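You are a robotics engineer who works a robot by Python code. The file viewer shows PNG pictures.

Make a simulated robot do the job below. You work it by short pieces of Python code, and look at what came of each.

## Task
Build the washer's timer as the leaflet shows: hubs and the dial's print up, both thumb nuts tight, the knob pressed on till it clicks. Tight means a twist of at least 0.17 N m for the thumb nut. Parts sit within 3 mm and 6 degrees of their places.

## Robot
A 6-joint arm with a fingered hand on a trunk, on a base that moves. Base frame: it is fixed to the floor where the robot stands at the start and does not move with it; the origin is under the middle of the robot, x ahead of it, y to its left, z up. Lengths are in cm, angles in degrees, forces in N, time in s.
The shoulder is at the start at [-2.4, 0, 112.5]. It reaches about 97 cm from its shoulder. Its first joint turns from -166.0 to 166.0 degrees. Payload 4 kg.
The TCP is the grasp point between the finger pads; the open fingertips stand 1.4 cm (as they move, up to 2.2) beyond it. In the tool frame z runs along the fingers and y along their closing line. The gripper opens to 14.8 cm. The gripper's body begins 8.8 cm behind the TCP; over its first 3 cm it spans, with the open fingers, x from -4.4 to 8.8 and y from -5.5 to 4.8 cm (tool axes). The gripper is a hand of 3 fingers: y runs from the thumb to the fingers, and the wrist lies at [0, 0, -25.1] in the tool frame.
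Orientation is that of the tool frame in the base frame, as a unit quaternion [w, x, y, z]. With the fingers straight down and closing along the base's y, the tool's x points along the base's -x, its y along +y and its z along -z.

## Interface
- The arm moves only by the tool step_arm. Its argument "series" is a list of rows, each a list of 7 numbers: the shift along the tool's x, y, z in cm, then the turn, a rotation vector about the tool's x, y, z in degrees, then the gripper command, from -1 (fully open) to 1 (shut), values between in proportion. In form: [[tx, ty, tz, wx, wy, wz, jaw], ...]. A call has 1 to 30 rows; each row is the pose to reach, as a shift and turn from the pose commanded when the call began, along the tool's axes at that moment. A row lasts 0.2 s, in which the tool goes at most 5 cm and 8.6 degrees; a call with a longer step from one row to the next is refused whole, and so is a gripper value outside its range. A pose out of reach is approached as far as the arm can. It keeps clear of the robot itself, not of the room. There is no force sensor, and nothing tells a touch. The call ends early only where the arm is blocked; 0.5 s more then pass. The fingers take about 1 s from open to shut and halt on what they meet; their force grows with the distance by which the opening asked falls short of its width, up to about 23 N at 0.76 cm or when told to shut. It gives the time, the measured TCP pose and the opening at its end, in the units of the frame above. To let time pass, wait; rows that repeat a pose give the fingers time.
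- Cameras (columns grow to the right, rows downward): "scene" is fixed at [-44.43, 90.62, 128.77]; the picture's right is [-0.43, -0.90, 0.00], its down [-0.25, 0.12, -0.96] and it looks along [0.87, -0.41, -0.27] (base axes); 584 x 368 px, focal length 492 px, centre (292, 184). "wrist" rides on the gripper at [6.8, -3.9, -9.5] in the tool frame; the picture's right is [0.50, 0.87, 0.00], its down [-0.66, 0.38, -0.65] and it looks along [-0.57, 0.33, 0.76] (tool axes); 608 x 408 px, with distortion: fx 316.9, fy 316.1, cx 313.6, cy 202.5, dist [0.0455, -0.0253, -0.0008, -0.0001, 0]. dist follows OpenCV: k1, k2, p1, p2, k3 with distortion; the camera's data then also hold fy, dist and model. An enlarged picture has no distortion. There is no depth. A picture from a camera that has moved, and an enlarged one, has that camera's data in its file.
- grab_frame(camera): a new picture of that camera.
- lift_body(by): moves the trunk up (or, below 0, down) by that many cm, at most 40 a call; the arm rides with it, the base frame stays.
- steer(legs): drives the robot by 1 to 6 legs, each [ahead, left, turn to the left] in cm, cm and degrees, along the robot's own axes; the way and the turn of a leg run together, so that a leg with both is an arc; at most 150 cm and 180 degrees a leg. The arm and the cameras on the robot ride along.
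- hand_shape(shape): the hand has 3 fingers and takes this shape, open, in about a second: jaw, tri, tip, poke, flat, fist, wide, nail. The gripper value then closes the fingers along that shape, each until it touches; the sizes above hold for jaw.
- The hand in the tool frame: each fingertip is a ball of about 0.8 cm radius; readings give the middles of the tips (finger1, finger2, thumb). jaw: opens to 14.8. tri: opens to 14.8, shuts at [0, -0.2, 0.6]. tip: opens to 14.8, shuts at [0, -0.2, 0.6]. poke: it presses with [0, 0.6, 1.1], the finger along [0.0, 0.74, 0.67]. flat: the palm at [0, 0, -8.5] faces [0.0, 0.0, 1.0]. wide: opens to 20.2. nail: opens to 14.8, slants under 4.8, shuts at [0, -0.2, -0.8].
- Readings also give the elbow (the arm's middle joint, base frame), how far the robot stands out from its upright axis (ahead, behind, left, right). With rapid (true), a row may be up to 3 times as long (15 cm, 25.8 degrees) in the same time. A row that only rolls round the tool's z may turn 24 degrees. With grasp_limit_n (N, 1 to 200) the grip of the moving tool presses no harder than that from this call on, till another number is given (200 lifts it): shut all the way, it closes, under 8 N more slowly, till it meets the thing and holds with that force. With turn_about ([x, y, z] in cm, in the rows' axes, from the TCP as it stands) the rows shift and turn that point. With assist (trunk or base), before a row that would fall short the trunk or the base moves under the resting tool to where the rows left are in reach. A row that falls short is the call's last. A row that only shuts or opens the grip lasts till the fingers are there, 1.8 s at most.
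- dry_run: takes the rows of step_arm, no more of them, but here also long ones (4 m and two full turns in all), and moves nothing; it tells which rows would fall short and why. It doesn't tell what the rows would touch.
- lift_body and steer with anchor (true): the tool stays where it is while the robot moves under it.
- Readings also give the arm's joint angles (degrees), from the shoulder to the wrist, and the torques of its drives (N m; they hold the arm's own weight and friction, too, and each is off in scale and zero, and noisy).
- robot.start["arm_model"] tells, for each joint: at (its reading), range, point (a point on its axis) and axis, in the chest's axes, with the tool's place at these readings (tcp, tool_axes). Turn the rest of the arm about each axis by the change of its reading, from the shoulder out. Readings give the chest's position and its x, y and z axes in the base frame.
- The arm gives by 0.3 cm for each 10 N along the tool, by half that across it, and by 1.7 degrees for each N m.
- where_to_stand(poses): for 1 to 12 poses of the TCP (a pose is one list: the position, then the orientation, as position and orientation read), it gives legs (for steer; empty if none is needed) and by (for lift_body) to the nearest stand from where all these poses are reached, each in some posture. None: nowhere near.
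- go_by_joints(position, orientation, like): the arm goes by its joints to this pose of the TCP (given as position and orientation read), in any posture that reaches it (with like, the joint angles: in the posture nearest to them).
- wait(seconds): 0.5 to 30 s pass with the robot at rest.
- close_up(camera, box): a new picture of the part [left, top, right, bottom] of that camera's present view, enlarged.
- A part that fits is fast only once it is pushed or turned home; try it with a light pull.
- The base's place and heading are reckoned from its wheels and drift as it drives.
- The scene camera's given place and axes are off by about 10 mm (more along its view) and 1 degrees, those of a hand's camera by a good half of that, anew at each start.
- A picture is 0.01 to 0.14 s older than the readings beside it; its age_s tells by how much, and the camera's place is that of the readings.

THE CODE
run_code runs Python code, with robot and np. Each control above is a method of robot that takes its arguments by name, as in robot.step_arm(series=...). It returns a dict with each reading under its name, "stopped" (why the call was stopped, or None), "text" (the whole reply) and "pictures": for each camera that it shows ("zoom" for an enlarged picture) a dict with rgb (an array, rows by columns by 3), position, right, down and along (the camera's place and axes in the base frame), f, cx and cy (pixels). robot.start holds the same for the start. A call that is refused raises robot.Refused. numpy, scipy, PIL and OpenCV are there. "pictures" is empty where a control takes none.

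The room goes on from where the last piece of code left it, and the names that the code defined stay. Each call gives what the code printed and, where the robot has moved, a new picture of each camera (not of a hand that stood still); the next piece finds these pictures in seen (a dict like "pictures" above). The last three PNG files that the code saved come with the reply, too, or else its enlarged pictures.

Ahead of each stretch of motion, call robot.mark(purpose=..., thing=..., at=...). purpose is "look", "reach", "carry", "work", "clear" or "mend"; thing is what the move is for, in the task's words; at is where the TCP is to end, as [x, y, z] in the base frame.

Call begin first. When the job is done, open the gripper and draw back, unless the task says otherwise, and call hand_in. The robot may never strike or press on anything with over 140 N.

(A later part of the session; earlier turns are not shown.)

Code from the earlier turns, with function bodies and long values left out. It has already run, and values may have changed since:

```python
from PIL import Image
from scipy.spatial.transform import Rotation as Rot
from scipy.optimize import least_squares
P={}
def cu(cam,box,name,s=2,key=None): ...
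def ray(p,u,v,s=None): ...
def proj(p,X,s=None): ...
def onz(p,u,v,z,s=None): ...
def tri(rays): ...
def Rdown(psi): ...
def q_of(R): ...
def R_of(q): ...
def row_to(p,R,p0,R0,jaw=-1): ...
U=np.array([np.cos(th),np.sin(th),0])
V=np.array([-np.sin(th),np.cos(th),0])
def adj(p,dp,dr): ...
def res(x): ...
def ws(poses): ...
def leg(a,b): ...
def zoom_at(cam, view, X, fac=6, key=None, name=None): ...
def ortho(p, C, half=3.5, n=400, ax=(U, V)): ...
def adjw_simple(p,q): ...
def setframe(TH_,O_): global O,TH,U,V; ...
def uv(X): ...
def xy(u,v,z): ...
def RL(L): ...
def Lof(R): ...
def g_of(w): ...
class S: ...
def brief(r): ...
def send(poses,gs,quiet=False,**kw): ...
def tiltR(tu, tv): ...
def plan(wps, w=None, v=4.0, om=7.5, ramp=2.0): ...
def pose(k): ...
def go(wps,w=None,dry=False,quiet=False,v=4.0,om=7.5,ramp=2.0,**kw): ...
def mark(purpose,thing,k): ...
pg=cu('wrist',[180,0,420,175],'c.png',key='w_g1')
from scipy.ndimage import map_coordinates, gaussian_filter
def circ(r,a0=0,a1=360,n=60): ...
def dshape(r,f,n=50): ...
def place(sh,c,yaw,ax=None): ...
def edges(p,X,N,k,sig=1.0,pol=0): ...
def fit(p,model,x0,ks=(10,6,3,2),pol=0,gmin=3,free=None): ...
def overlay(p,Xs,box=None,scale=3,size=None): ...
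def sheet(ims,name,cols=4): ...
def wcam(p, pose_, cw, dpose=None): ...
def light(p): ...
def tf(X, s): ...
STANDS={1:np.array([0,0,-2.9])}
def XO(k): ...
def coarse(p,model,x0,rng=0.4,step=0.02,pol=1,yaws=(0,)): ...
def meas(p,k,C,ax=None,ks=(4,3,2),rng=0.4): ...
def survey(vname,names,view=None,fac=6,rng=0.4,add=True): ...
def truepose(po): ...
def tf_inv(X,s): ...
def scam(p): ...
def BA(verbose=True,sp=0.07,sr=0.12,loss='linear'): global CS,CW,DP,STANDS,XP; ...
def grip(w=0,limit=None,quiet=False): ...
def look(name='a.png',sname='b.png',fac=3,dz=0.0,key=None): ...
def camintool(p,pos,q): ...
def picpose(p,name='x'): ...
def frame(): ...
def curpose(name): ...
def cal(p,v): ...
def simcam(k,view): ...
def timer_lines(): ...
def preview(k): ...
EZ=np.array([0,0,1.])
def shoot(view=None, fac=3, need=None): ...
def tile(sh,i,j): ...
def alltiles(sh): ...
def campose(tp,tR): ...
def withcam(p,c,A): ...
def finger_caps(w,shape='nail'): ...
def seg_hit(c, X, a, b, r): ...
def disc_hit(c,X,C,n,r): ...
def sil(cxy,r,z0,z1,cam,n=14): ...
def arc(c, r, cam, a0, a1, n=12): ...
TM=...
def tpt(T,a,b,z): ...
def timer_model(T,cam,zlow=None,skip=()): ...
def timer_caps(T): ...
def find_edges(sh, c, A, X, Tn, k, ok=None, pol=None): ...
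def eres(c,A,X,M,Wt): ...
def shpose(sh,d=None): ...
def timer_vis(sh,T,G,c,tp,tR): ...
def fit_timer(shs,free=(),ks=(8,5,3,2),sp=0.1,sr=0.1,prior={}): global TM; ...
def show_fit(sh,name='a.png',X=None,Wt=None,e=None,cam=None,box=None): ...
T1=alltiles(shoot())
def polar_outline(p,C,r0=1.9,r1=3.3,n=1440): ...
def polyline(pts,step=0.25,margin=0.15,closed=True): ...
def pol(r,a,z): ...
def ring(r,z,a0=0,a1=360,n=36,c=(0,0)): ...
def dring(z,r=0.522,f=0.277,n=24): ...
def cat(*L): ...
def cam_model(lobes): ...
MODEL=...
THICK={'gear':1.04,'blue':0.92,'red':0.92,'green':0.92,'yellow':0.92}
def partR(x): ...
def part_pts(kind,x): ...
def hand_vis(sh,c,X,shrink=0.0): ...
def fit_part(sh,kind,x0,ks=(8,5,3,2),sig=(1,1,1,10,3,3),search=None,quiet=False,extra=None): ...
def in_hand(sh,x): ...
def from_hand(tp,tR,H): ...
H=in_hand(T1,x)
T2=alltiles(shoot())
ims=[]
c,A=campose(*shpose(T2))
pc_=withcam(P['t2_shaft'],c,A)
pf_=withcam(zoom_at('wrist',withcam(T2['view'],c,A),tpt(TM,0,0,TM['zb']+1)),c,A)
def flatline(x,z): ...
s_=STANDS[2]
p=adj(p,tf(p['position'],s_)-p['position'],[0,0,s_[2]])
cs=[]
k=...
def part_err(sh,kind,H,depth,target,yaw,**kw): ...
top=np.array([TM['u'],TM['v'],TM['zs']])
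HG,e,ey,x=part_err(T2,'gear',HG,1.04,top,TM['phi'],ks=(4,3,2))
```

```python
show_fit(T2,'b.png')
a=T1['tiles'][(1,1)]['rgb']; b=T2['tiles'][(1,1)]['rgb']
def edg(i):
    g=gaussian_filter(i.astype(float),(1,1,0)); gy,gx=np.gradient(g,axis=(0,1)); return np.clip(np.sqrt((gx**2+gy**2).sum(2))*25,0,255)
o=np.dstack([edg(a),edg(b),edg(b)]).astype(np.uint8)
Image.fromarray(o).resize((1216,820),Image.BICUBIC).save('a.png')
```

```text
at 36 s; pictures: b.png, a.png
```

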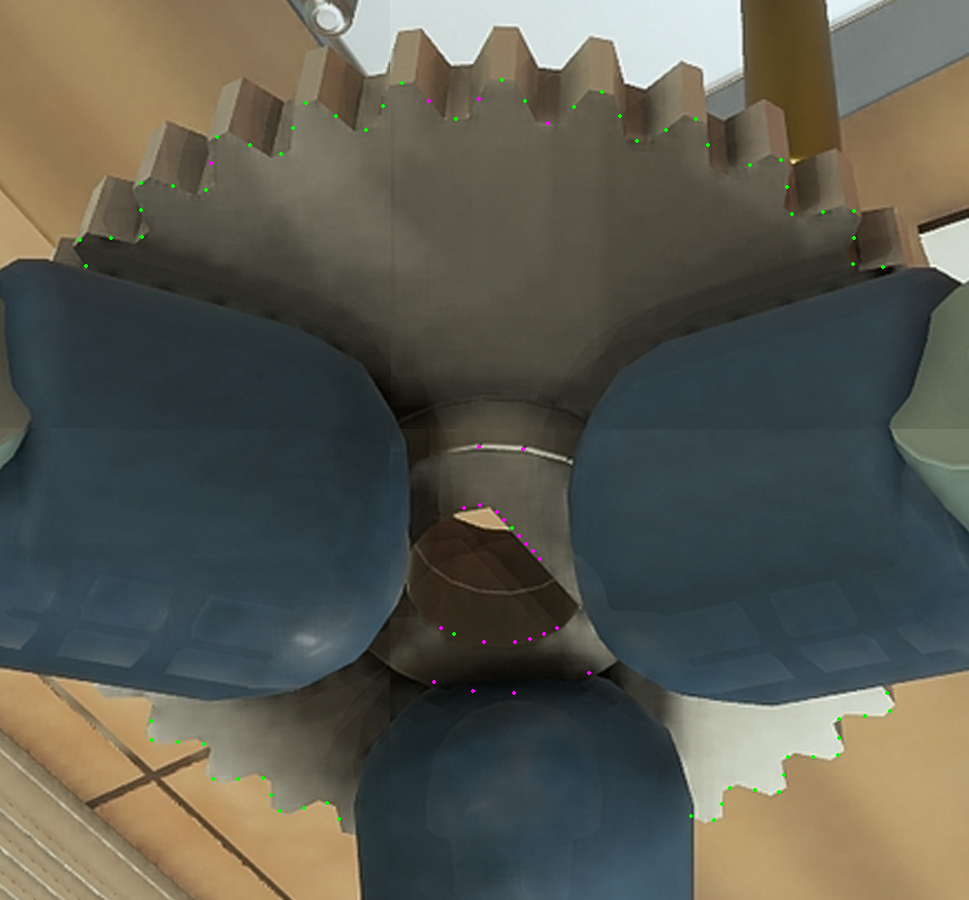

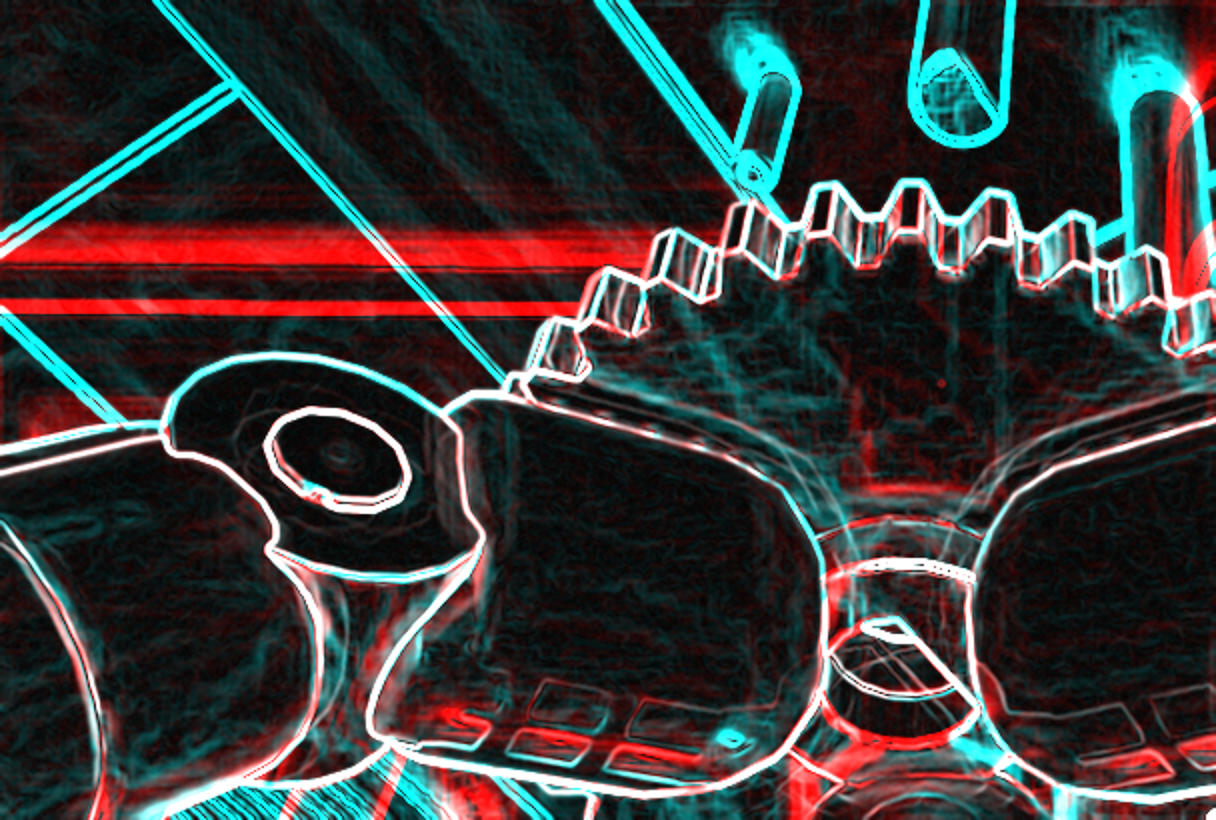

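```python
for T_ in (T1,T2):
    tp,tR=shpose(T_); x0=from_hand(tp,tR,HG); x0[4:]=0
    x=fit_part(T_,'gear',x0,ks=(5,3,2),sig=(1,1,1,10,0.05,0.05)); H=in_hand(T_,x); print(H[0])
HG=H
HG=(np.array([0.0,-0.095,-0.44]),H[1])
k=[TM['u']+0.03,TM['v']-0.01+0.0,101.5,56.7]
c=uv(S.p); tp,tR=shpose(T2); x=from_hand(tp,tR,HG); print(x)
k=[c[0]+TM['u']-x[0],c[1]+TM['v']-x[1],101.55,56.7]; print(k)
r=go([k],v=2.5)
T3=shoot(); T3['held']=[(0,2.9),(0.6,2.9)]; T3['d']=np.zeros(6)
fit_timer([T3],ks=(10,6,3,2),sp=0.12,sr=0.08); show_fit(T3)
def rel(sh,H,depth,target,yaw):
    tp,tR=shpose(sh); x=from_hand(tp,tR,H); b=uv(xy(*x[:3])-partR(x).apply(EZ)*depth); e=b-target; ey=(x[3]-yaw+180)%360-180; z=tR.apply(EZ)
    print('foot-target',e,'yaw err %.2f'%ey,'lean',x[4:],'| tcp-cmd',uv(tp)-uv(sh['cmd'][0]),'L-cmd %.2f'%((Lof(tR)-S.L+180)%360-180),'tool tilt',np.degrees([z@U,z@V]))
    return e,ey
e,ey=rel(T3,HG,1.04,top,TM['phi'])
```

```text
gear [  68.594    8.965  104.563 -146.794   -0.025   -0.023] sd [0.003 0.007 0.01  0.063 0.048 0.047] n 81 in 51
[ 0.035 -0.114 -0.491]
gear [  76.963   23.275  109.174 -176.94    -0.033   -0.005] sd [0.006 0.006 0.011 0.066 0.048 0.048] n 73 in 46
[ 0.065 -0.124 -0.531]
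[  77.005   23.332  109.083 -176.94    -0.033   -0.005]
[np.float64(77.1000631858516), np.float64(23.260891947410638), 101.55, 56.7]
t 36.9 uvz [ 77.119  23.145 101.46 ] L 56.61 tilt [0.115 0.006] err [ 0.019 -0.116 -0.09 ] w 1.28 stop None
  tips [[1.2, 0.7, -0.82], [-1.31, 0.66, -0.77], [0.0, -1.54, -0.79]] j [124.7, 28.7, 0.0, 103.9, 7.7, 52.1, 23.4] tq [1.59, -18.38, -0.75, -5.81, 0.12, 0.1, -0.13] trunk [-27.5, 4.2]
d [ 0.054 -0.026 -0.021  0.107 -0.082  0.138] sd [0.006 0.004 0.008] med 0.21 n 131 in 111
foot-target [ 0.05 -0.2   0.61] yaw err 0.16 lean [-0.053 -0.388] | tcp-cmd [ 0.014 -0.013 -0.031] L-cmd -0.03 tool tilt [0.172 0.118]
at 37 s; pictures: scene, wrist, a.png
```

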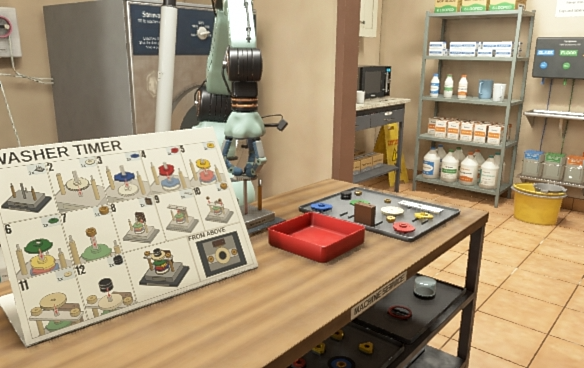

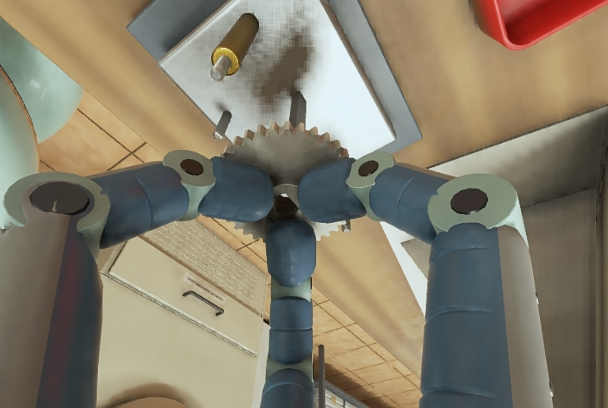

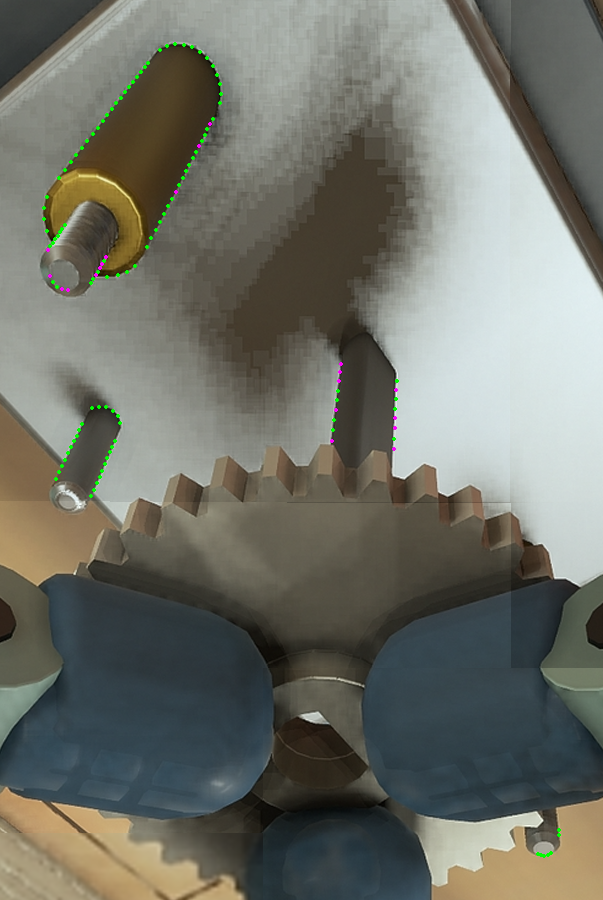

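```python
alltiles(T3)
def groups(sh):
    e,Wt,X=sh['out']; nm=sh['names']
    for n in dict.fromkeys(nm):
        i=np.where(nm==n)[0]; o=[]
        for j in (np.array_split(i,2) if n.split(':')[0] in('post','stud','pin','shaft') else [i]):
            m=j[Wt[j]>0.3]
            if len(m): o.append('%5.2f(%d)'%(np.median(e[m]/Wt[m]),len(m)))
        if o: print('   ',n,*o,end=';')
    print()
fit_timer([T1,T2,T3],free=['u','v','tau','zs','pu','pv','rs','rp','rt','rq','zp','zt','zb'],ks=(4,3,2),sp=0.05,sr=0.08)
for t in (T1,T2,T3): groups(t)
# gear: add its lower edges and use all three pictures at once
def gear_model(hub,th,rt=2.875,rr=2.655,rh=0.925,rb=0.522):
    gp=[];gb=[]
    for i in range(36):
        a=3.6+10*i; gp+=[pol(rr,a-3.65,-hub),pol(rt,a-1.3,-hub),pol(rt,a+1.3,-hub),pol(rr,a+3.65,-hub)]
    X,T=polyline(gp,1.0); Xb=X.copy(); Xb[:,2]=-th
    Xv=np.array([[q[0],q[1],-hub-(th-hub)*f] for j,q in enumerate(gp) if j%4 in(1,2) for f in (0.5,)]); 
    parts=[dring(0,rb,rb-0.245),ring(rh,0,n=72),(X,T),(Xb,T),(Xv,np.tile(EZ,(len(Xv),1))),ring(rb,-hub,70,290,24),ring(rh,-hub,n=72)]
    return cat(*parts),np.concatenate([[i]*len(q[0]) for i,q in enumerate(parts)])
def gear_joint(shs,Hx,geo,ks=(5,3,2)):
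    c,A=campose(np.zeros(3),Rot.identity()); R0_=Rot.from_euler('x',180,degrees=True)
    def pts(y):
        (X,T),gi=gear_model(*y[6:8],rb=y[8]); R=Rot.from_rotvec(np.radians([y[4],y[5],0]))*Rot.from_euler('z',y[3],degrees=True)*R0_
        return y[:3]+R.apply(X),R.apply(T),gi
    y=np.r_[Hx,geo]; y0=y.copy()
    for k in ks:
        X,T,gi=pts(y); ok=np.ones(len(X),bool)
        for a,b,r in finger_caps(1.3): ok&=~seg_hit(c,X,a,b,r-0.08)
        rad=(X-y[:3])[:,:2]; cs=rad@c[:2]/np.linalg.norm(c[:2])/np.linalg.norm(rad,axis=1); tang=np.abs(np.sum(T[:,:2]*rad,1))/np.linalg.norm(rad,axis=1)<0.3
        ok&=np.where(gi==3,(cs>0.6)&tang,True)&np.where(gi==4,cs>0.9,True)&np.where(gi==5,cs<-0.5,True)&np.where(gi==6,cs>0.5,True)
        D=[find_edges(sh,c,A,X,T,k,ok) for sh in shs]
        def res(y):
            X=pts(y)[0]; e=np.concatenate([eres(c,A,X,*d) for d in D]); f_=0.8
            return np.r_[np.sign(e)*f_*np.sqrt(np.log1p((e/f_)**2))/0.6,(y[6:]-y0[6:])/0.03]
        s=least_squares(res,y,x_scale='jac'); y=s.x
    print(y,np.sqrt(np.diag(np.linalg.inv(s.jac.T@s.jac))),s.cost)
    X=pts(y)[0]; show_fit(shs[-1],'a.png',X,D[-1][1],eres(c,A,X,*D[-1]),(c,A))
    return y
e1=HG[1].apply([1,0,0]); yaw0=np.degrees(np.arctan2(e1[1],e1[0]))
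for shs in ([T1],[T2],[T3],[T1,T2,T3]): y=gear_joint(shs,np.r_[HG[0],yaw0,0,0],[0.46,1.04,0.522])
```

```text
{'u': (77.095, 0.03), 'v': (23.38, 0.03), 'tau': (-0.394, 0.052), 'zs': (100.313, 0.031), 'pu': (4.573, 0.006), 'pv': (1.589, 0.002), 'rs': (0.483, 0.002), 'rp': (0.541, 0.001), 'rt': (0.239, 0.002), 'rq': (0.294, 0.002), 'zp': (97.887, 0.033), 'zt': (99.383, 0.031), 'zb': (91.776, 0.036)}
d [ 0.024  0.05   0.082  0.026 -0.068 -0.006] sd [0.031 0.034 0.033] med 0.17 n 219 in 209
d [-0.06  -0.029 -0.073 -0.023 -0.034 -0.071] sd [0.03  0.031 0.031] med 0.15 n 215 in 202
d [ 0.036 -0.021 -0.009  0.08  -0.057  0.094] sd [0.03  0.03  0.031] med 0.16 n 130 in 118
    post:postL  0.32(20)  0.06(20);    postfoot:postL  0.27(12);    postsh:postL  0.07(8);    stud:studL  0.22(8)  0.06(8);    studtip:studL  0.27(5);    pin:pinL -0.06(10) -0.12(10);    pinfoot:pinL -0.15(4);    post:postR  0.20(6)  0.16(10);    postsh:postR  0.01(8);    stud:studR -0.01(8)  0.07(8);    studtip:studR  0.09(5);    pin:pinR -0.24(3);    shaft:shaft -0.08(24) -0.26(24);    shafttop:shaft -0.04(18);
    post:postL  0.34(11)  0.15(17);    postfoot:postL  0.37(12);    pin:pinL  0.08(10) -0.06(10);    pinfoot:pinL -0.10(6);    post:postR  0.07(5)  0.08(20);    postsh:postR  0.12(8);    stud:studR -0.16(8)  0.10(8);    studtip:studR -0.32(5);    pin:pinR  0.00(10) -0.03(10);    pinfoot:pinR -0.29(6);    shaft:shaft -0.05(24) -0.29(24);    shafttop:shaft -0.02(21);
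    stud:studL  0.21(2);    studtip:studL -0.16(5);    post:postR  0.05(20)  0.21(20);    postfoot:postR -0.28(12);    postsh:postR  0.05(8);    stud:studR  0.04(8) -0.32(8);    studtip:studR -0.45(5);    pin:pinR  0.03(9) -0.01(10);    pinfoot:pinR -0.18(6);    shaft:shaft -0.40(9) -0.49(8);
[-0.033 -0.084 -0.405 26.94   0.822 -1.292  0.497  1.087  0.518] [0.005 0.002 0.007 0.038 0.082 0.08  0.003 0.007 0.002] 25.878590721459013
[-0.033 -0.079 -0.401 27.021  0.91  -1.407  0.497  1.084  0.517] [0.005 0.002 0.007 0.038 0.084 0.081 0.004 0.007 0.002] 23.44289472135539
[-0.032 -0.079 -0.397 26.954  0.981 -1.513  0.496  1.087  0.518] [0.005 0.002 0.007 0.038 0.082 0.079 0.004 0.007 0.002] 24.12363476529071
[-0.035 -0.08  -0.399 26.976  0.89  -1.426  0.498  1.09   0.518] [0.003 0.001 0.004 0.023 0.049 0.048 0.002 0.004 0.001] 80.74181991315201
at 37 s; pictures: a.png
```

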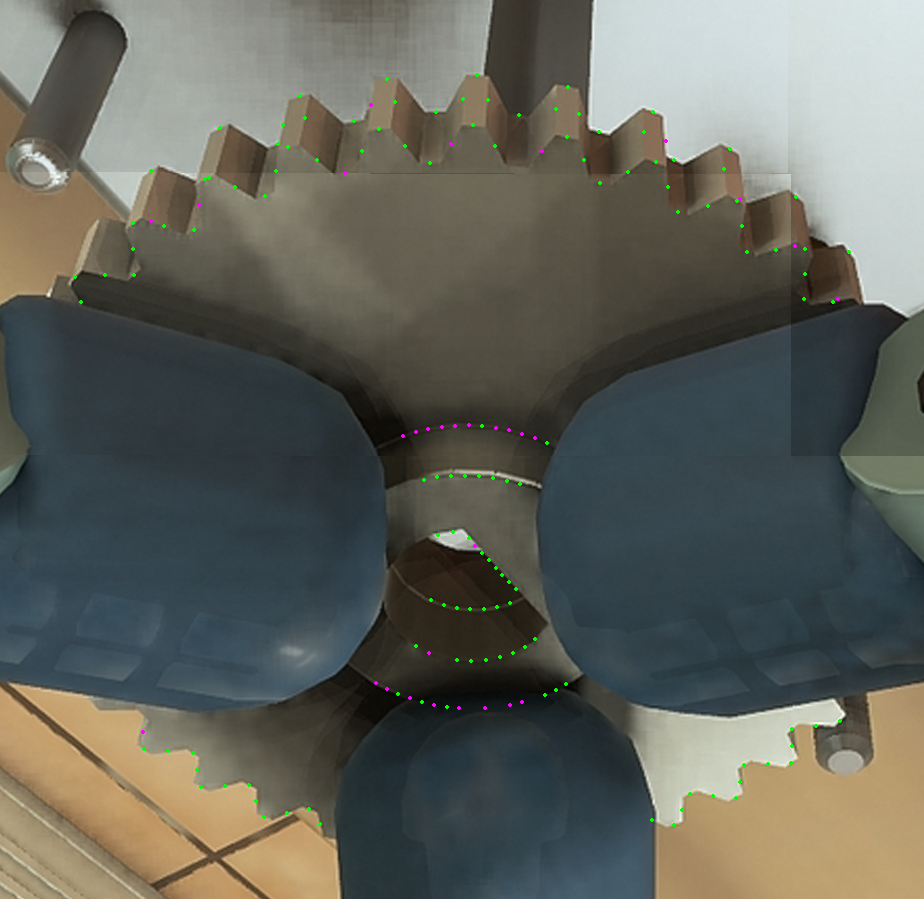

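```python
HUB=0.50
gp=[]
for i in range(36):
    a=3.6+10*i; gp+=[pol(2.659,a-3.65,-HUB),pol(2.879,a-1.3,-HUB),pol(2.879,a+1.3,-HUB),pol(2.659,a+3.65,-HUB)]
MODEL['gear']=cat(dring(0),ring(0.925,0,n=24),polyline(gp,1.0)); THICK['gear']=1.09
HG=(np.array([-0.04,-0.077,-0.39]),Rot.from_rotvec(np.radians([0.98,-1.5,0]))*Rot.from_euler('z',26.97,degrees=True)*Rot.from_euler('x',180,degrees=True))
top=np.array([TM['u'],TM['v'],TM['zs']])
e,ey=rel(T3,HG,1.09,top,TM['phi'])
def cmdk(): return np.r_[uv(S.p),S.L,S.t]
def aim(sh,H,depth,target,yaw,level=True):
    # the command that puts the held part's foot on target, from the offset seen in this shot
    tp,tR=shpose(sh); x=from_hand(tp,tR,H); cp,cR=sh['cmd']
    want=partR([0,0,0,yaw,0,0] if level else [0,0,0,yaw,x[4],x[5]]); tR2=want*H[1].inv()
    tp2=xy(*target)+want.apply(EZ)*depth-tR2.apply(H[0])
    R2=(tR2*tR.inv())*cR; p2=cp+(tp2-tp); z=R2.apply(EZ); t=np.degrees(np.arcsin([z@U,z@V]))
    L=Lof(tiltR(*t).inv()*R2); L=S.L+(L-S.L+180)%360-180
    return np.r_[uv(p2),L,t]
k=aim(T3,HG,1.09,top+[0,0,0.2],TM['phi']); print(cmdk(),k)
r=go([k],v=0.4,om=1.5,ramp=1)
def tshot(held,zlow=None,discs=(),caps=(),skip=(),d0=None,ks=(10,6,3,2),show=True):
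    sh=shoot(); sh.update(held=held,zlow=zlow,discs=list(discs),caps=list(caps),skip=skip,d=np.zeros(6) if d0 is None else d0)
    fit_timer([sh],ks=ks,sp=0.12,sr=0.08)
    if show: show_fit(sh)
    return sh
T4=tshot([(0.1,2.85),(0.7,2.85)]); e,ey=rel(T4,HG,1.09,top,TM['phi'])
```

```text
foot-target [ 0.111 -0.174  0.518] yaw err 0.05 lean [-1.919  0.103] | tcp-cmd [ 0.    -0.001 -0.019] L-cmd -0.08 tool tilt [0.139 0.101]
[ 77.1    23.261 101.55   56.7     0.      0.   ] [ 77.012  23.434 101.235  56.647  -1.919   0.104]
t 37.8 uvz [ 77.039  23.357 101.24 ] L 56.62 tilt [-1.723  0.028] err [ 0.027 -0.077  0.005] w 1.28 stop None
  tips [[1.2, 0.7, -0.82], [-1.31, 0.66, -0.77], [0.0, -1.54, -0.79]] j [125.4, 28.5, 0.0, 104.9, 9.5, 50.1, 21.5] tq [2.19, -18.76, -1.22, -5.51, 0.23, 0.0, -0.14] trunk [-27.5, 4.2]
d [-0.119  0.054 -0.01   0.089 -0.087 -0.033] sd [0.005 0.004 0.008] med 0.16 n 128 in 110
foot-target [-0.06   0.019  0.226] yaw err 0.13 lean [-0.168  0.265] | tcp-cmd [-0.062  0.021  0.006] L-cmd 0.05 tool tilt [-1.612 -0.063]
at 38 s; pictures: scene, wrist, a.png
```

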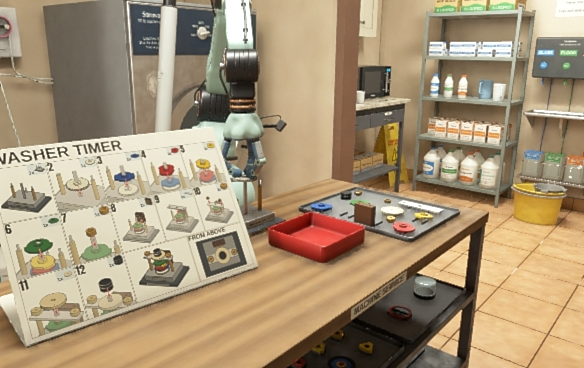

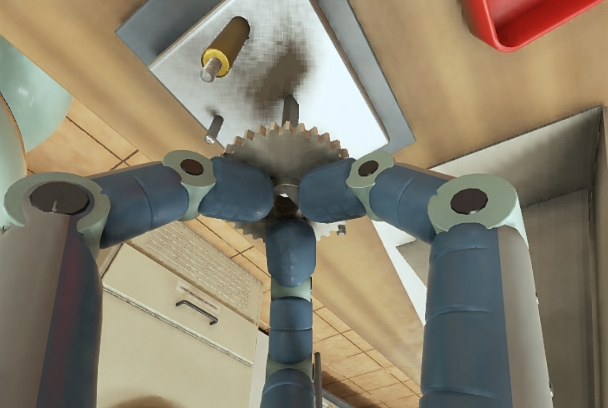

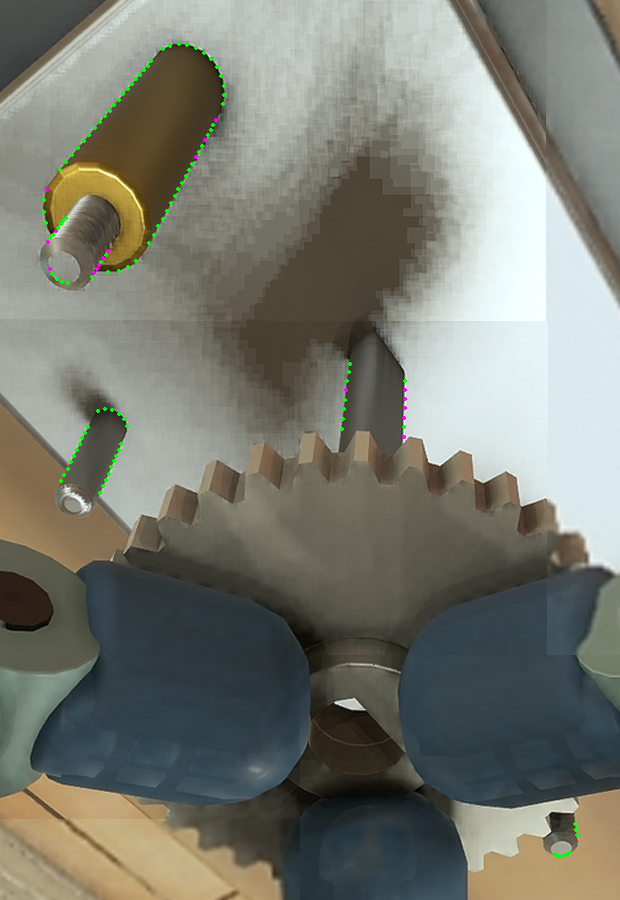

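```python
k=cmdk()+[0.055,-0.02,-0.12,0,0,0]; k2=k+[0,0,-0.4,0,0,0]
r=go([k,k2],v=0.2,ramp=1)
T5=tshot([(0.1,2.85),(0.7,2.85)],show=False); e,ey=rel(T5,HG,1.09,top,TM['phi'])
def diffpic(a,b,name='a.png',ij=(1,1)):
    a=tile(a,*ij)['rgb']; b=tile(b,*ij)['rgb']
    Image.fromarray(np.dstack([edg(a),edg(b),edg(b)]).astype(np.uint8)).resize((1216,820),Image.BICUBIC).save(name)
diffpic(T3,T5)
p=look('b.png',None,fac=6)
```

```text
t 38.8 uvz [ 77.039  23.357 100.65 ] L 56.62 tilt [-1.723  0.028] err [-0.028 -0.057 -0.065] w 1.28 stop None
  tips [[1.2, 0.7, -0.82], [-1.31, 0.66, -0.77], [0.0, -1.54, -0.79]] j [125.3, 28.7, 0.0, 105.4, 9.6, 49.4, 21.4] tq [1.96, -17.44, -0.5, -4.9, 0.11, 0.19, -0.12] trunk [-27.5, 4.2]
d [ 0.044 -0.061 -0.022  0.074 -0.016 -0.033] sd [0.004 0.003 0.008] med 0.16 n 138 in 118
foot-target [ 0.03  -0.031 -0.244] yaw err 0.12 lean [-0.142  0.27 ] | tcp-cmd [-0.027 -0.009  0.056] L-cmd 0.04 tool tilt [-1.638 -0.068]
at 39 s; pictures: scene, wrist, a.png, b.png
```

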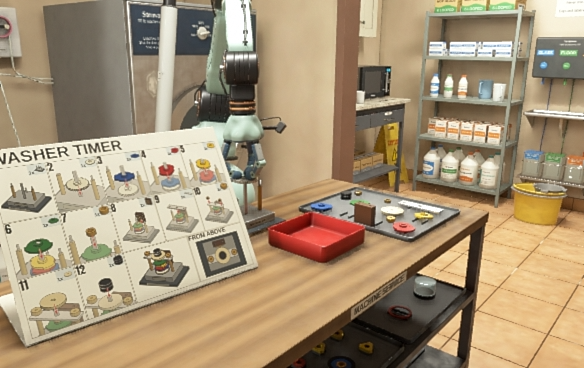

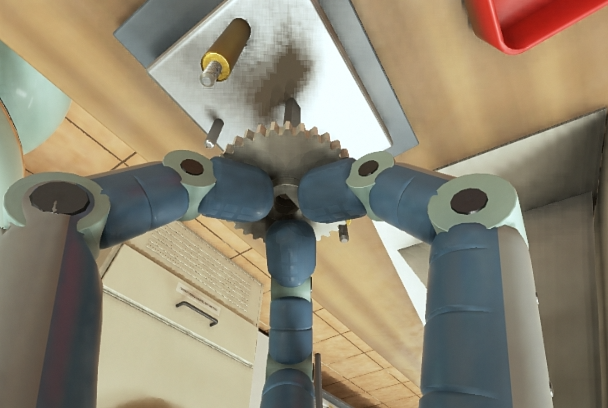

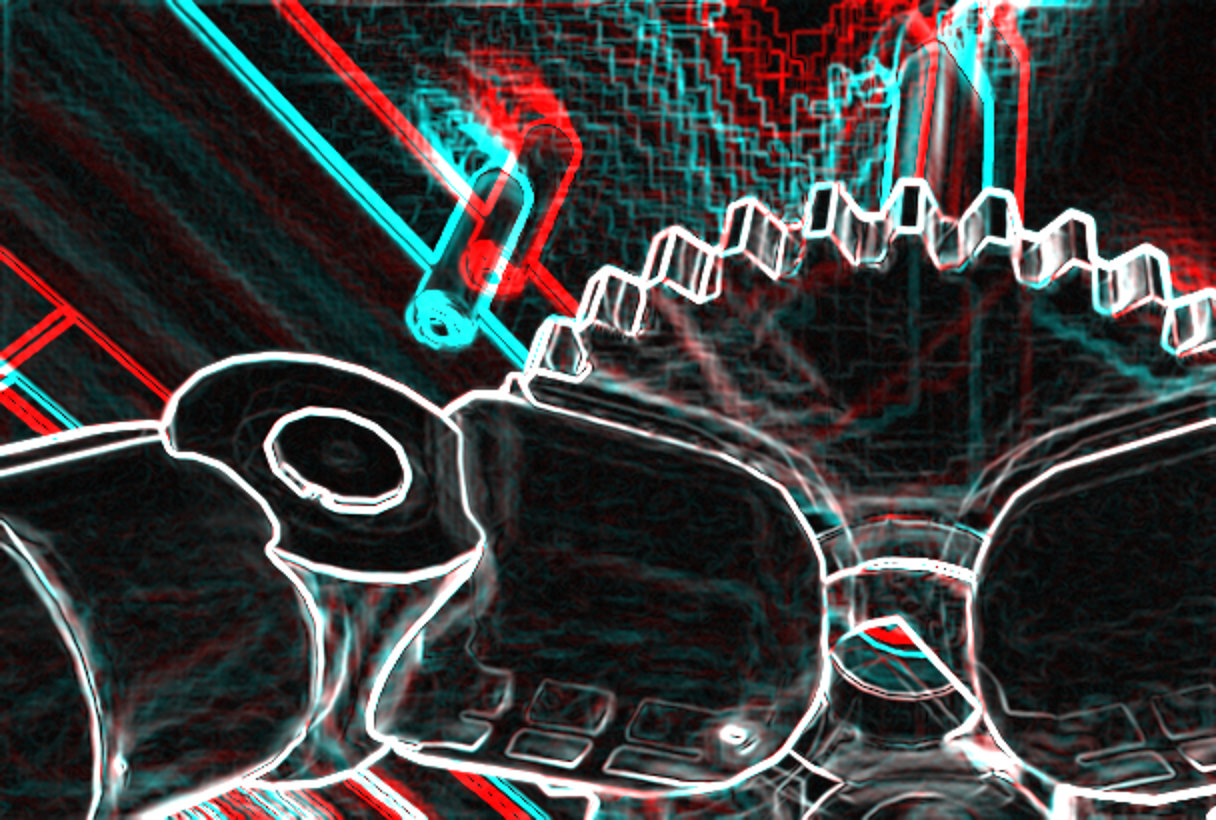

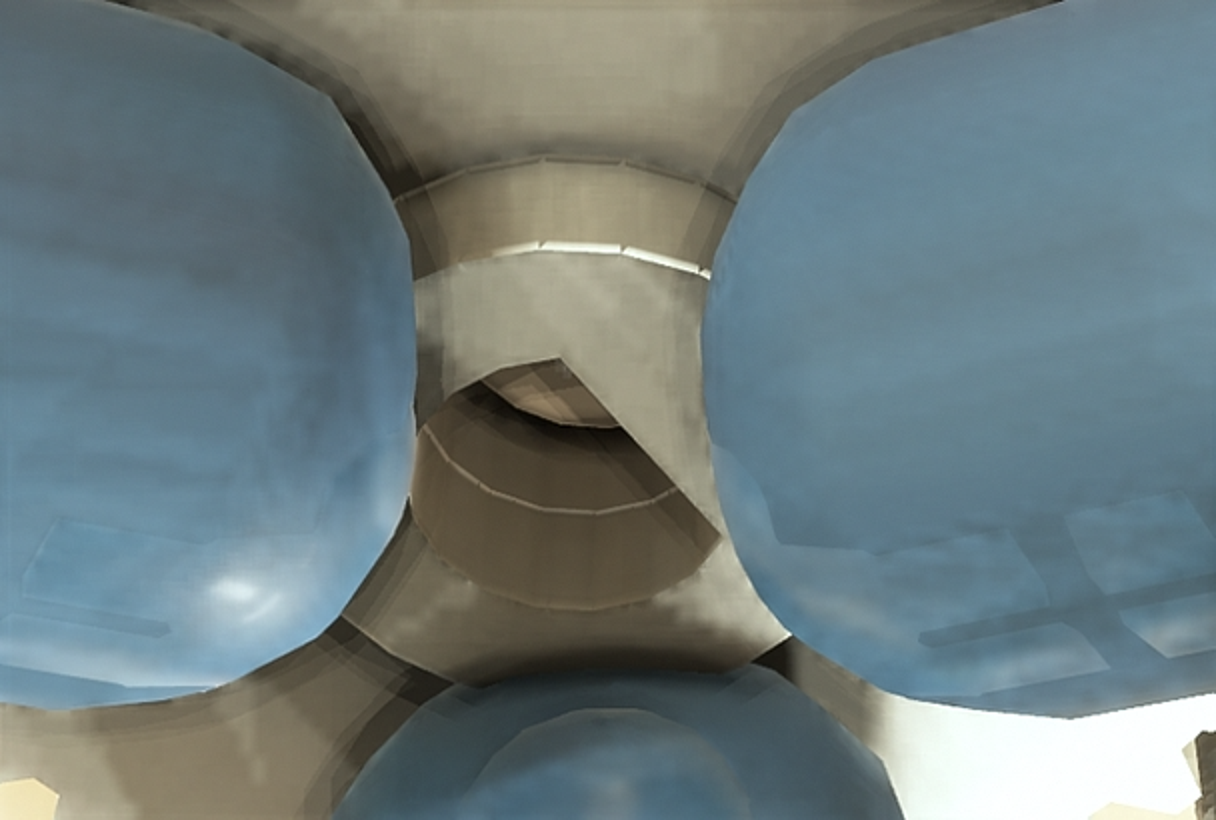

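```python
k=cmdk()+[0,0.01,-(TM['zs']-0.244-TM['zb'])+0.02,0,0,0]
mark('carry','gear',k)
r=go([k],v=0.9,ramp=2)
T6=tshot([(0.1,2.85),(0.7,2.85)],zlow=94); e,ey=rel(T6,HG,1.09,np.array([TM['u'],TM['v'],TM['zb']]),TM['phi'])
p=look('b.png','c.png',fac=3)
```

```text
t 41.7 uvz [77.217 23.46  92.73 ] L 56.62 tilt [-1.609  0.033] err [0.15  0.036 0.289] w 1.06 stop None
  tips [[0.7, 0.49, -1.06], [-0.87, 0.56, -1.09], [-0.01, -1.07, -0.99]] j [124.4, 36.6, 0.0, 108.8, 11.9, 38.2, 19.2] tq [1.62, -17.57, -1.01, -3.72, 0.12, 0.37, -0.06] trunk [-27.5, 4.2]
d [-0.008  0.001  0.102  0.067 -0.07  -0.031] sd [0.002 0.002 0.002] med 0.30 n 215 in 156
foot-target [0.132 0.033 0.153] yaw err 0.10 lean [-0.186  0.324] | tcp-cmd [0.075 0.046 0.189] L-cmd 0.02 tool tilt [-1.594 -0.122]
at 42 s; pictures: scene, wrist, a.png, b.png, c.png
```

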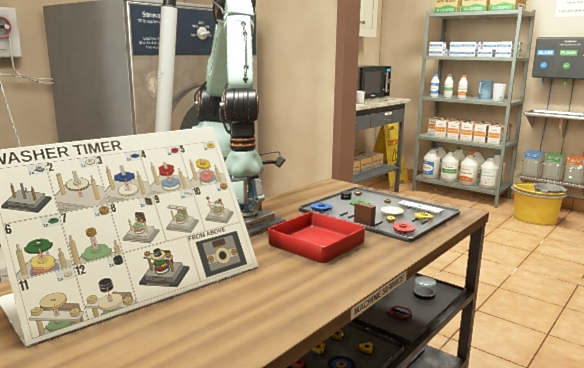

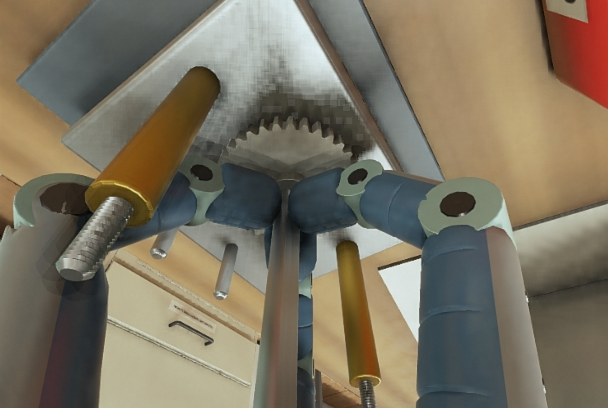

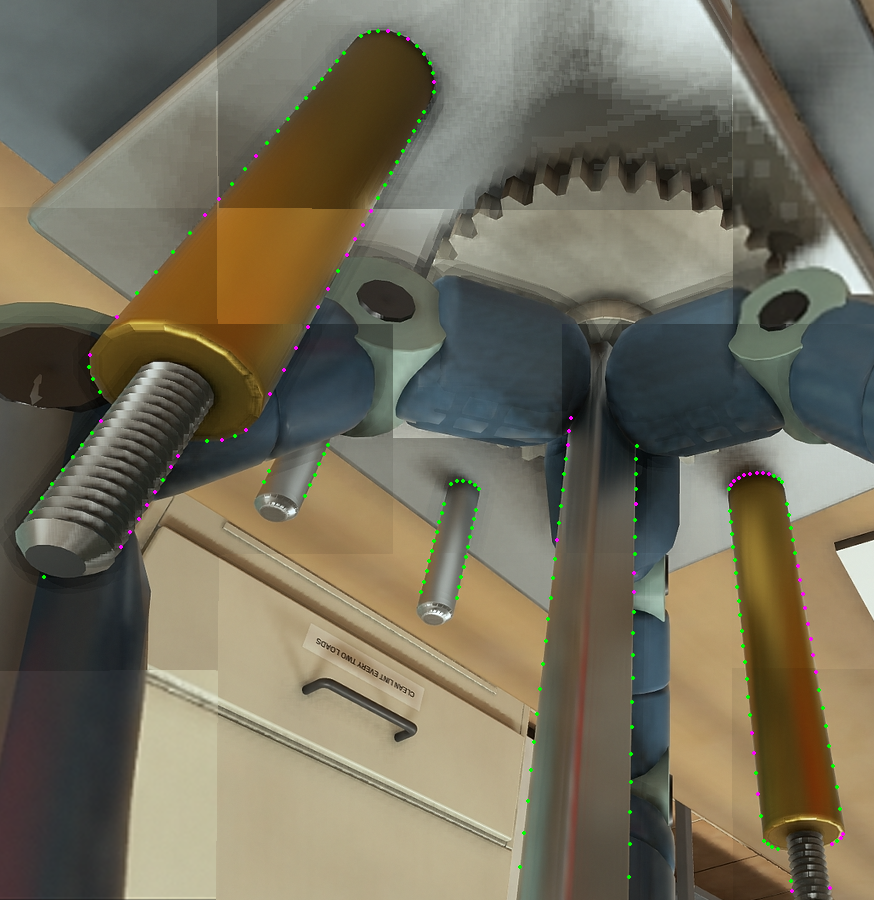

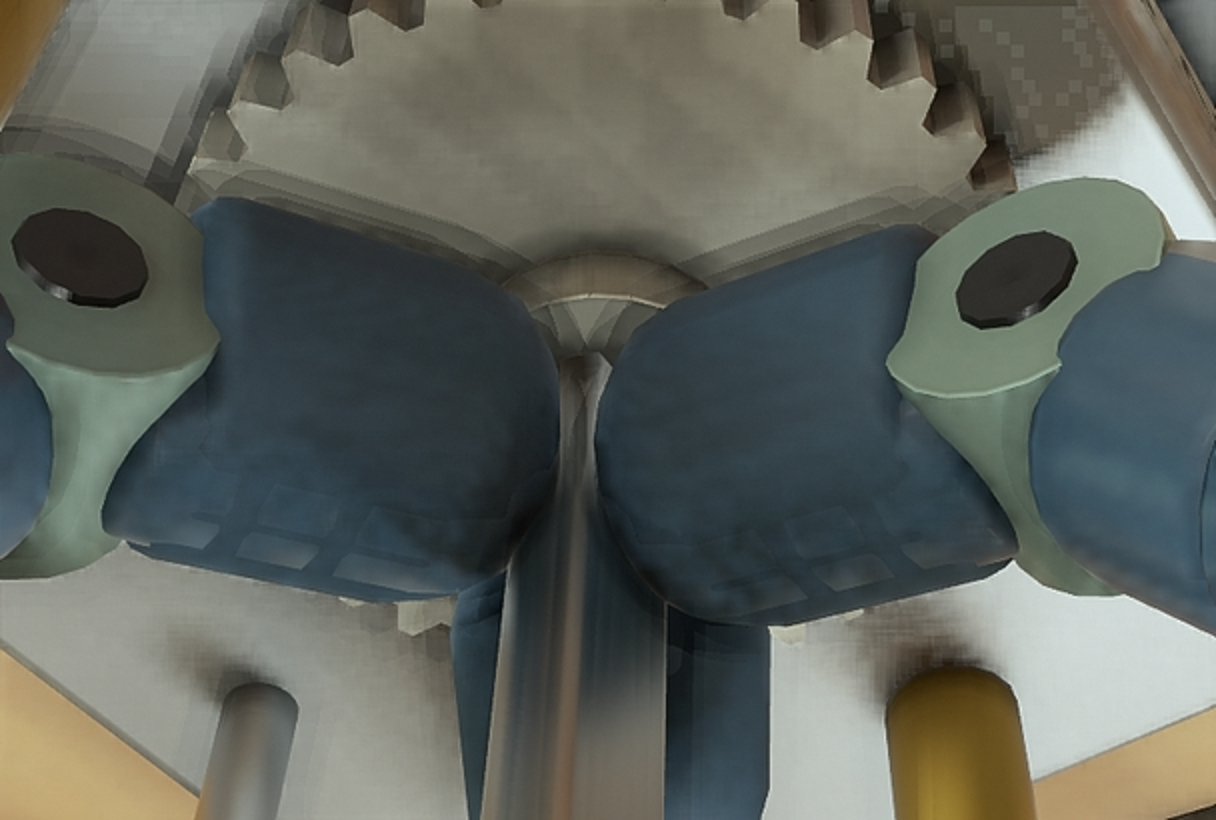

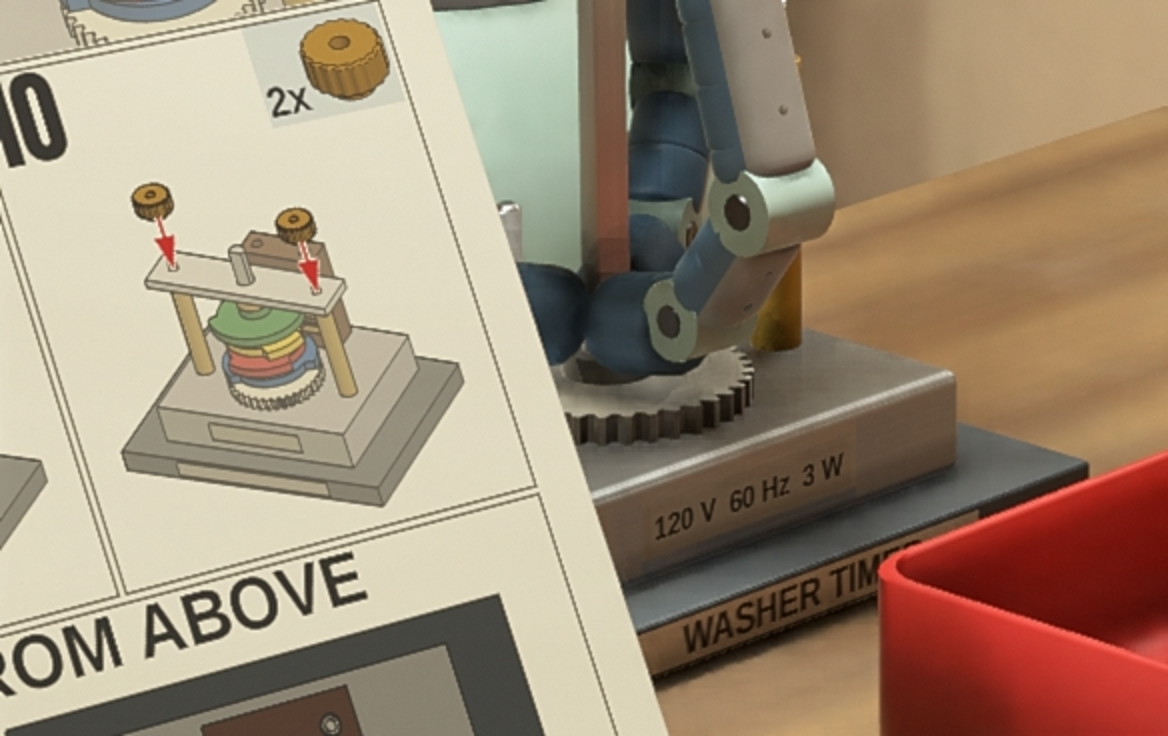

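```python
pgc=cal(pg,'v1')
for px in [(230,185),(100,430),(20,580),(880,160),(1100,365),(760,45)]: print(px,uv(tf(tf_inv(onz(pgc,*px,89.6),STANDS[1]),STANDS[2])))
print('blue',uv(XO('blue')))
mark('clear','gear',[TM['u'],TM['v'],103])
r=grip(2.9)
k=cmdk()
r=go([k+[0,0,5,0,0,0],[TM['u'],TM['v'],102.6,56.6,0,0]],v=3.0)
T7=tshot([],zlow=93.2,discs=[(tpt(TM,0,0,TM['zb']+0.6),2.95)],show=False)
x=fit_part(T7,'gear',[TM['u'],TM['v'],TM['zb']+1.09,179.6,0,0],search=(0.1,[-4,-2,0,2,4]),ks=(4,3,2),extra=lambda c,X:~seg_hit(c,X,tpt(TM,0,0,TM['zb']+1.2),tpt(TM,0,0,TM['zs']),0.6)); show_fit(T7)
print(x[:3]-[TM['u'],TM['v'],TM['zb']])
```

```text
(230, 185) [69.431  4.723 89.6  ]
(100, 430) [64.476  4.791 89.6  ]
(20, 580) [60.873  4.847 89.6  ]
(880, 160) [75.829 -3.25  89.6  ]
(1100, 365) [75.699 -8.38  89.6  ]
(760, 45) [75.923 -0.762 89.6  ]
blue [71.316  0.462 90.28 ]
t 42.9 uvz [77.201 23.36  92.44 ] L 56.73 tilt [-1.717 -0.088] err [ 0.133 -0.064 -0.001] w 2.82 stop None
  tips [[1.9, 1.06, -0.82], [-1.93, 1.09, -0.8], [0.02, -2.2, -0.73]] j [124.4, 36.7, 0.0, 108.9, 11.9, 38.0, 19.2] tq [2.03, -19.79, -0.66, -4.64, 0.11, 0.09, -0.07] trunk [-27.5, 4.2]
t 44.5 uvz [ 77.247  23.342 102.57 ] L 56.72 tilt [-0.223 -0.126] err [ 0.152 -0.038 -0.03 ] w 2.83 stop None
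  tips [[1.9, 1.06, -0.82], [-1.93, 1.09, -0.8], [0.02, -2.2, -0.73]] j [125.2, 27.9, 0.0, 103.1, 7.9, 53.6, 22.9] tq [1.64, -17.57, -0.71, -5.78, 0.12, 0.12, -0.1] trunk [-27.5, 4.2]
d [-0.144 -0.038  0.01   0.102 -0.147  0.07 ] sd [0.004 0.004 0.007] med 0.24 n 224 in 191
gear [ 77.059  23.36   92.912 179.451  -0.109   0.049] sd [0.004 0.004 0.016 0.054 0.18  0.175] n 153 in 138
[-0.036 -0.02   1.136]
at 45 s; pictures: scene, wrist, a.png
```

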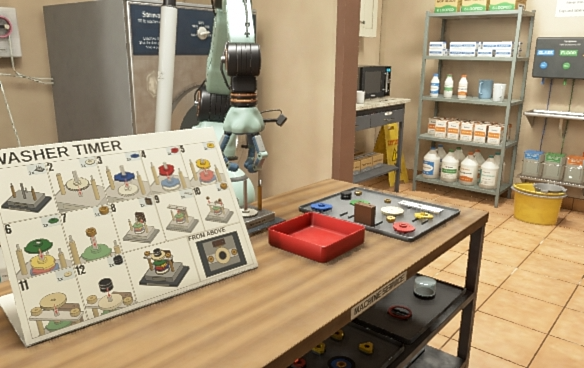

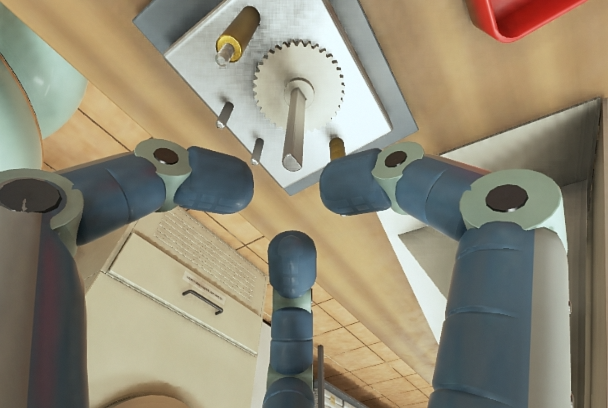

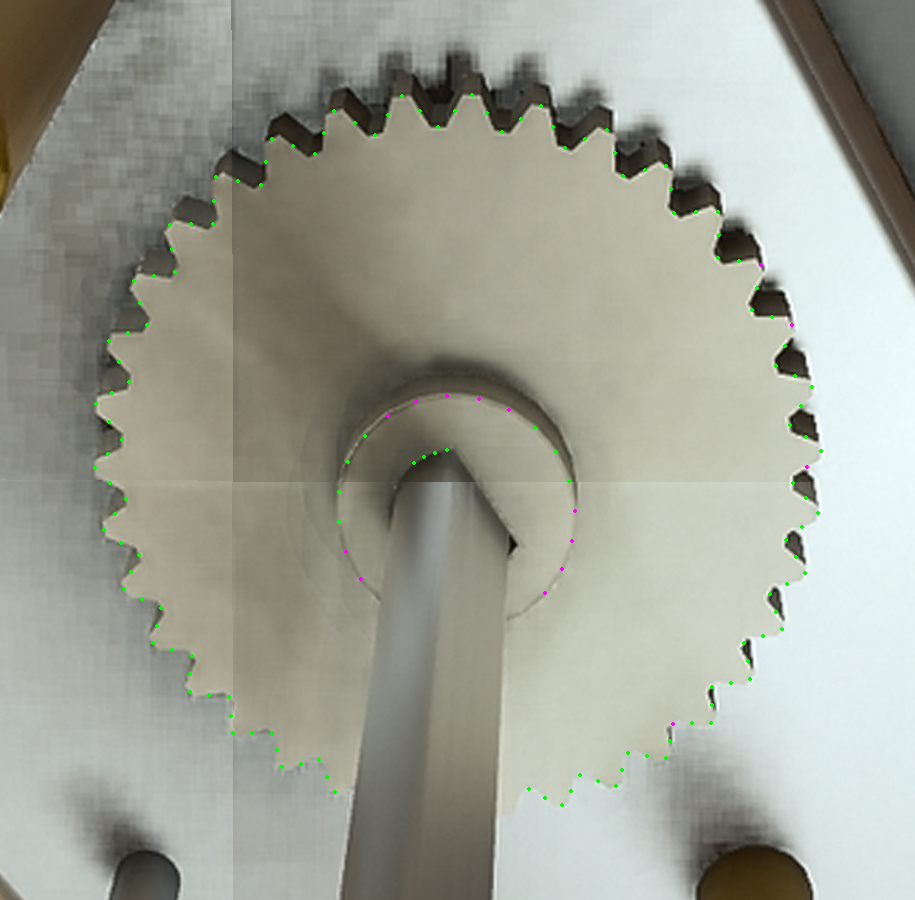

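```python
ZG=TM['zb']+1.10    # top of the stack so far
for k_,l in {'blue':[(90,150),(270,330)],'red':[(150,270),(330,420)],'green':[(300,480)],'yellow':[(30,90),(210,270)]}.items(): MODEL[k_]=cam_model(l)
b=uv(XO('blue')); a=np.radians(40.8)
k=[b[0]+0.368*np.cos(a),b[1]+0.368*np.sin(a),92.6,40.8]
mark('reach','blue cam',[k[0],k[1],90.2])
r=robot.hand_shape(shape='jaw'); S.g=-1.0; S.r=r
r=go([[74,9,101,48],[k[0],k[1]+0.3,96,41],k],w=6.0)
B1=shoot()
x=fit_part(B1,'blue',np.r_[b,100.4,0,0],search=(0.4,[-2,0,2]),ks=(5,3,2),sig=(1,1,0.1,10,0.3,0.3)); show_fit(B1)
print('in hand',in_hand(B1,x)[0],'tcp',uv(B1['pose'][0]),'cmd',cmdk())
```

```text
t 47.8 uvz [71.798  0.689 92.56 ] L 40.97 tilt [ 0.323 -0.258] err [ 0.203 -0.014 -0.04 ] w 5.97 stop None
  tips [[3.22, 1.81, 0.59], [-3.19, 1.83, 0.59], [0.04, -3.85, 0.58]] j [95.8, 31.2, 0.0, 112.4, 12.6, 38.2, 63.0] tq [2.82, -19.35, -0.71, -4.41, 0.22, -0.01, -0.11] trunk [-27.5, 4.2]
blue [ 71.4     0.605  90.217 100.141   0.041  -0.024] sd [0.005 0.004 0.01  0.063 0.121 0.111] n 150 in 112
in hand [ 0.31  -0.019  2.321] tcp [71.692  0.693 92.539] cmd [71.595  0.703 92.6   40.8    0.     0.   ]
at 48 s; pictures: scene, wrist, a.png
```

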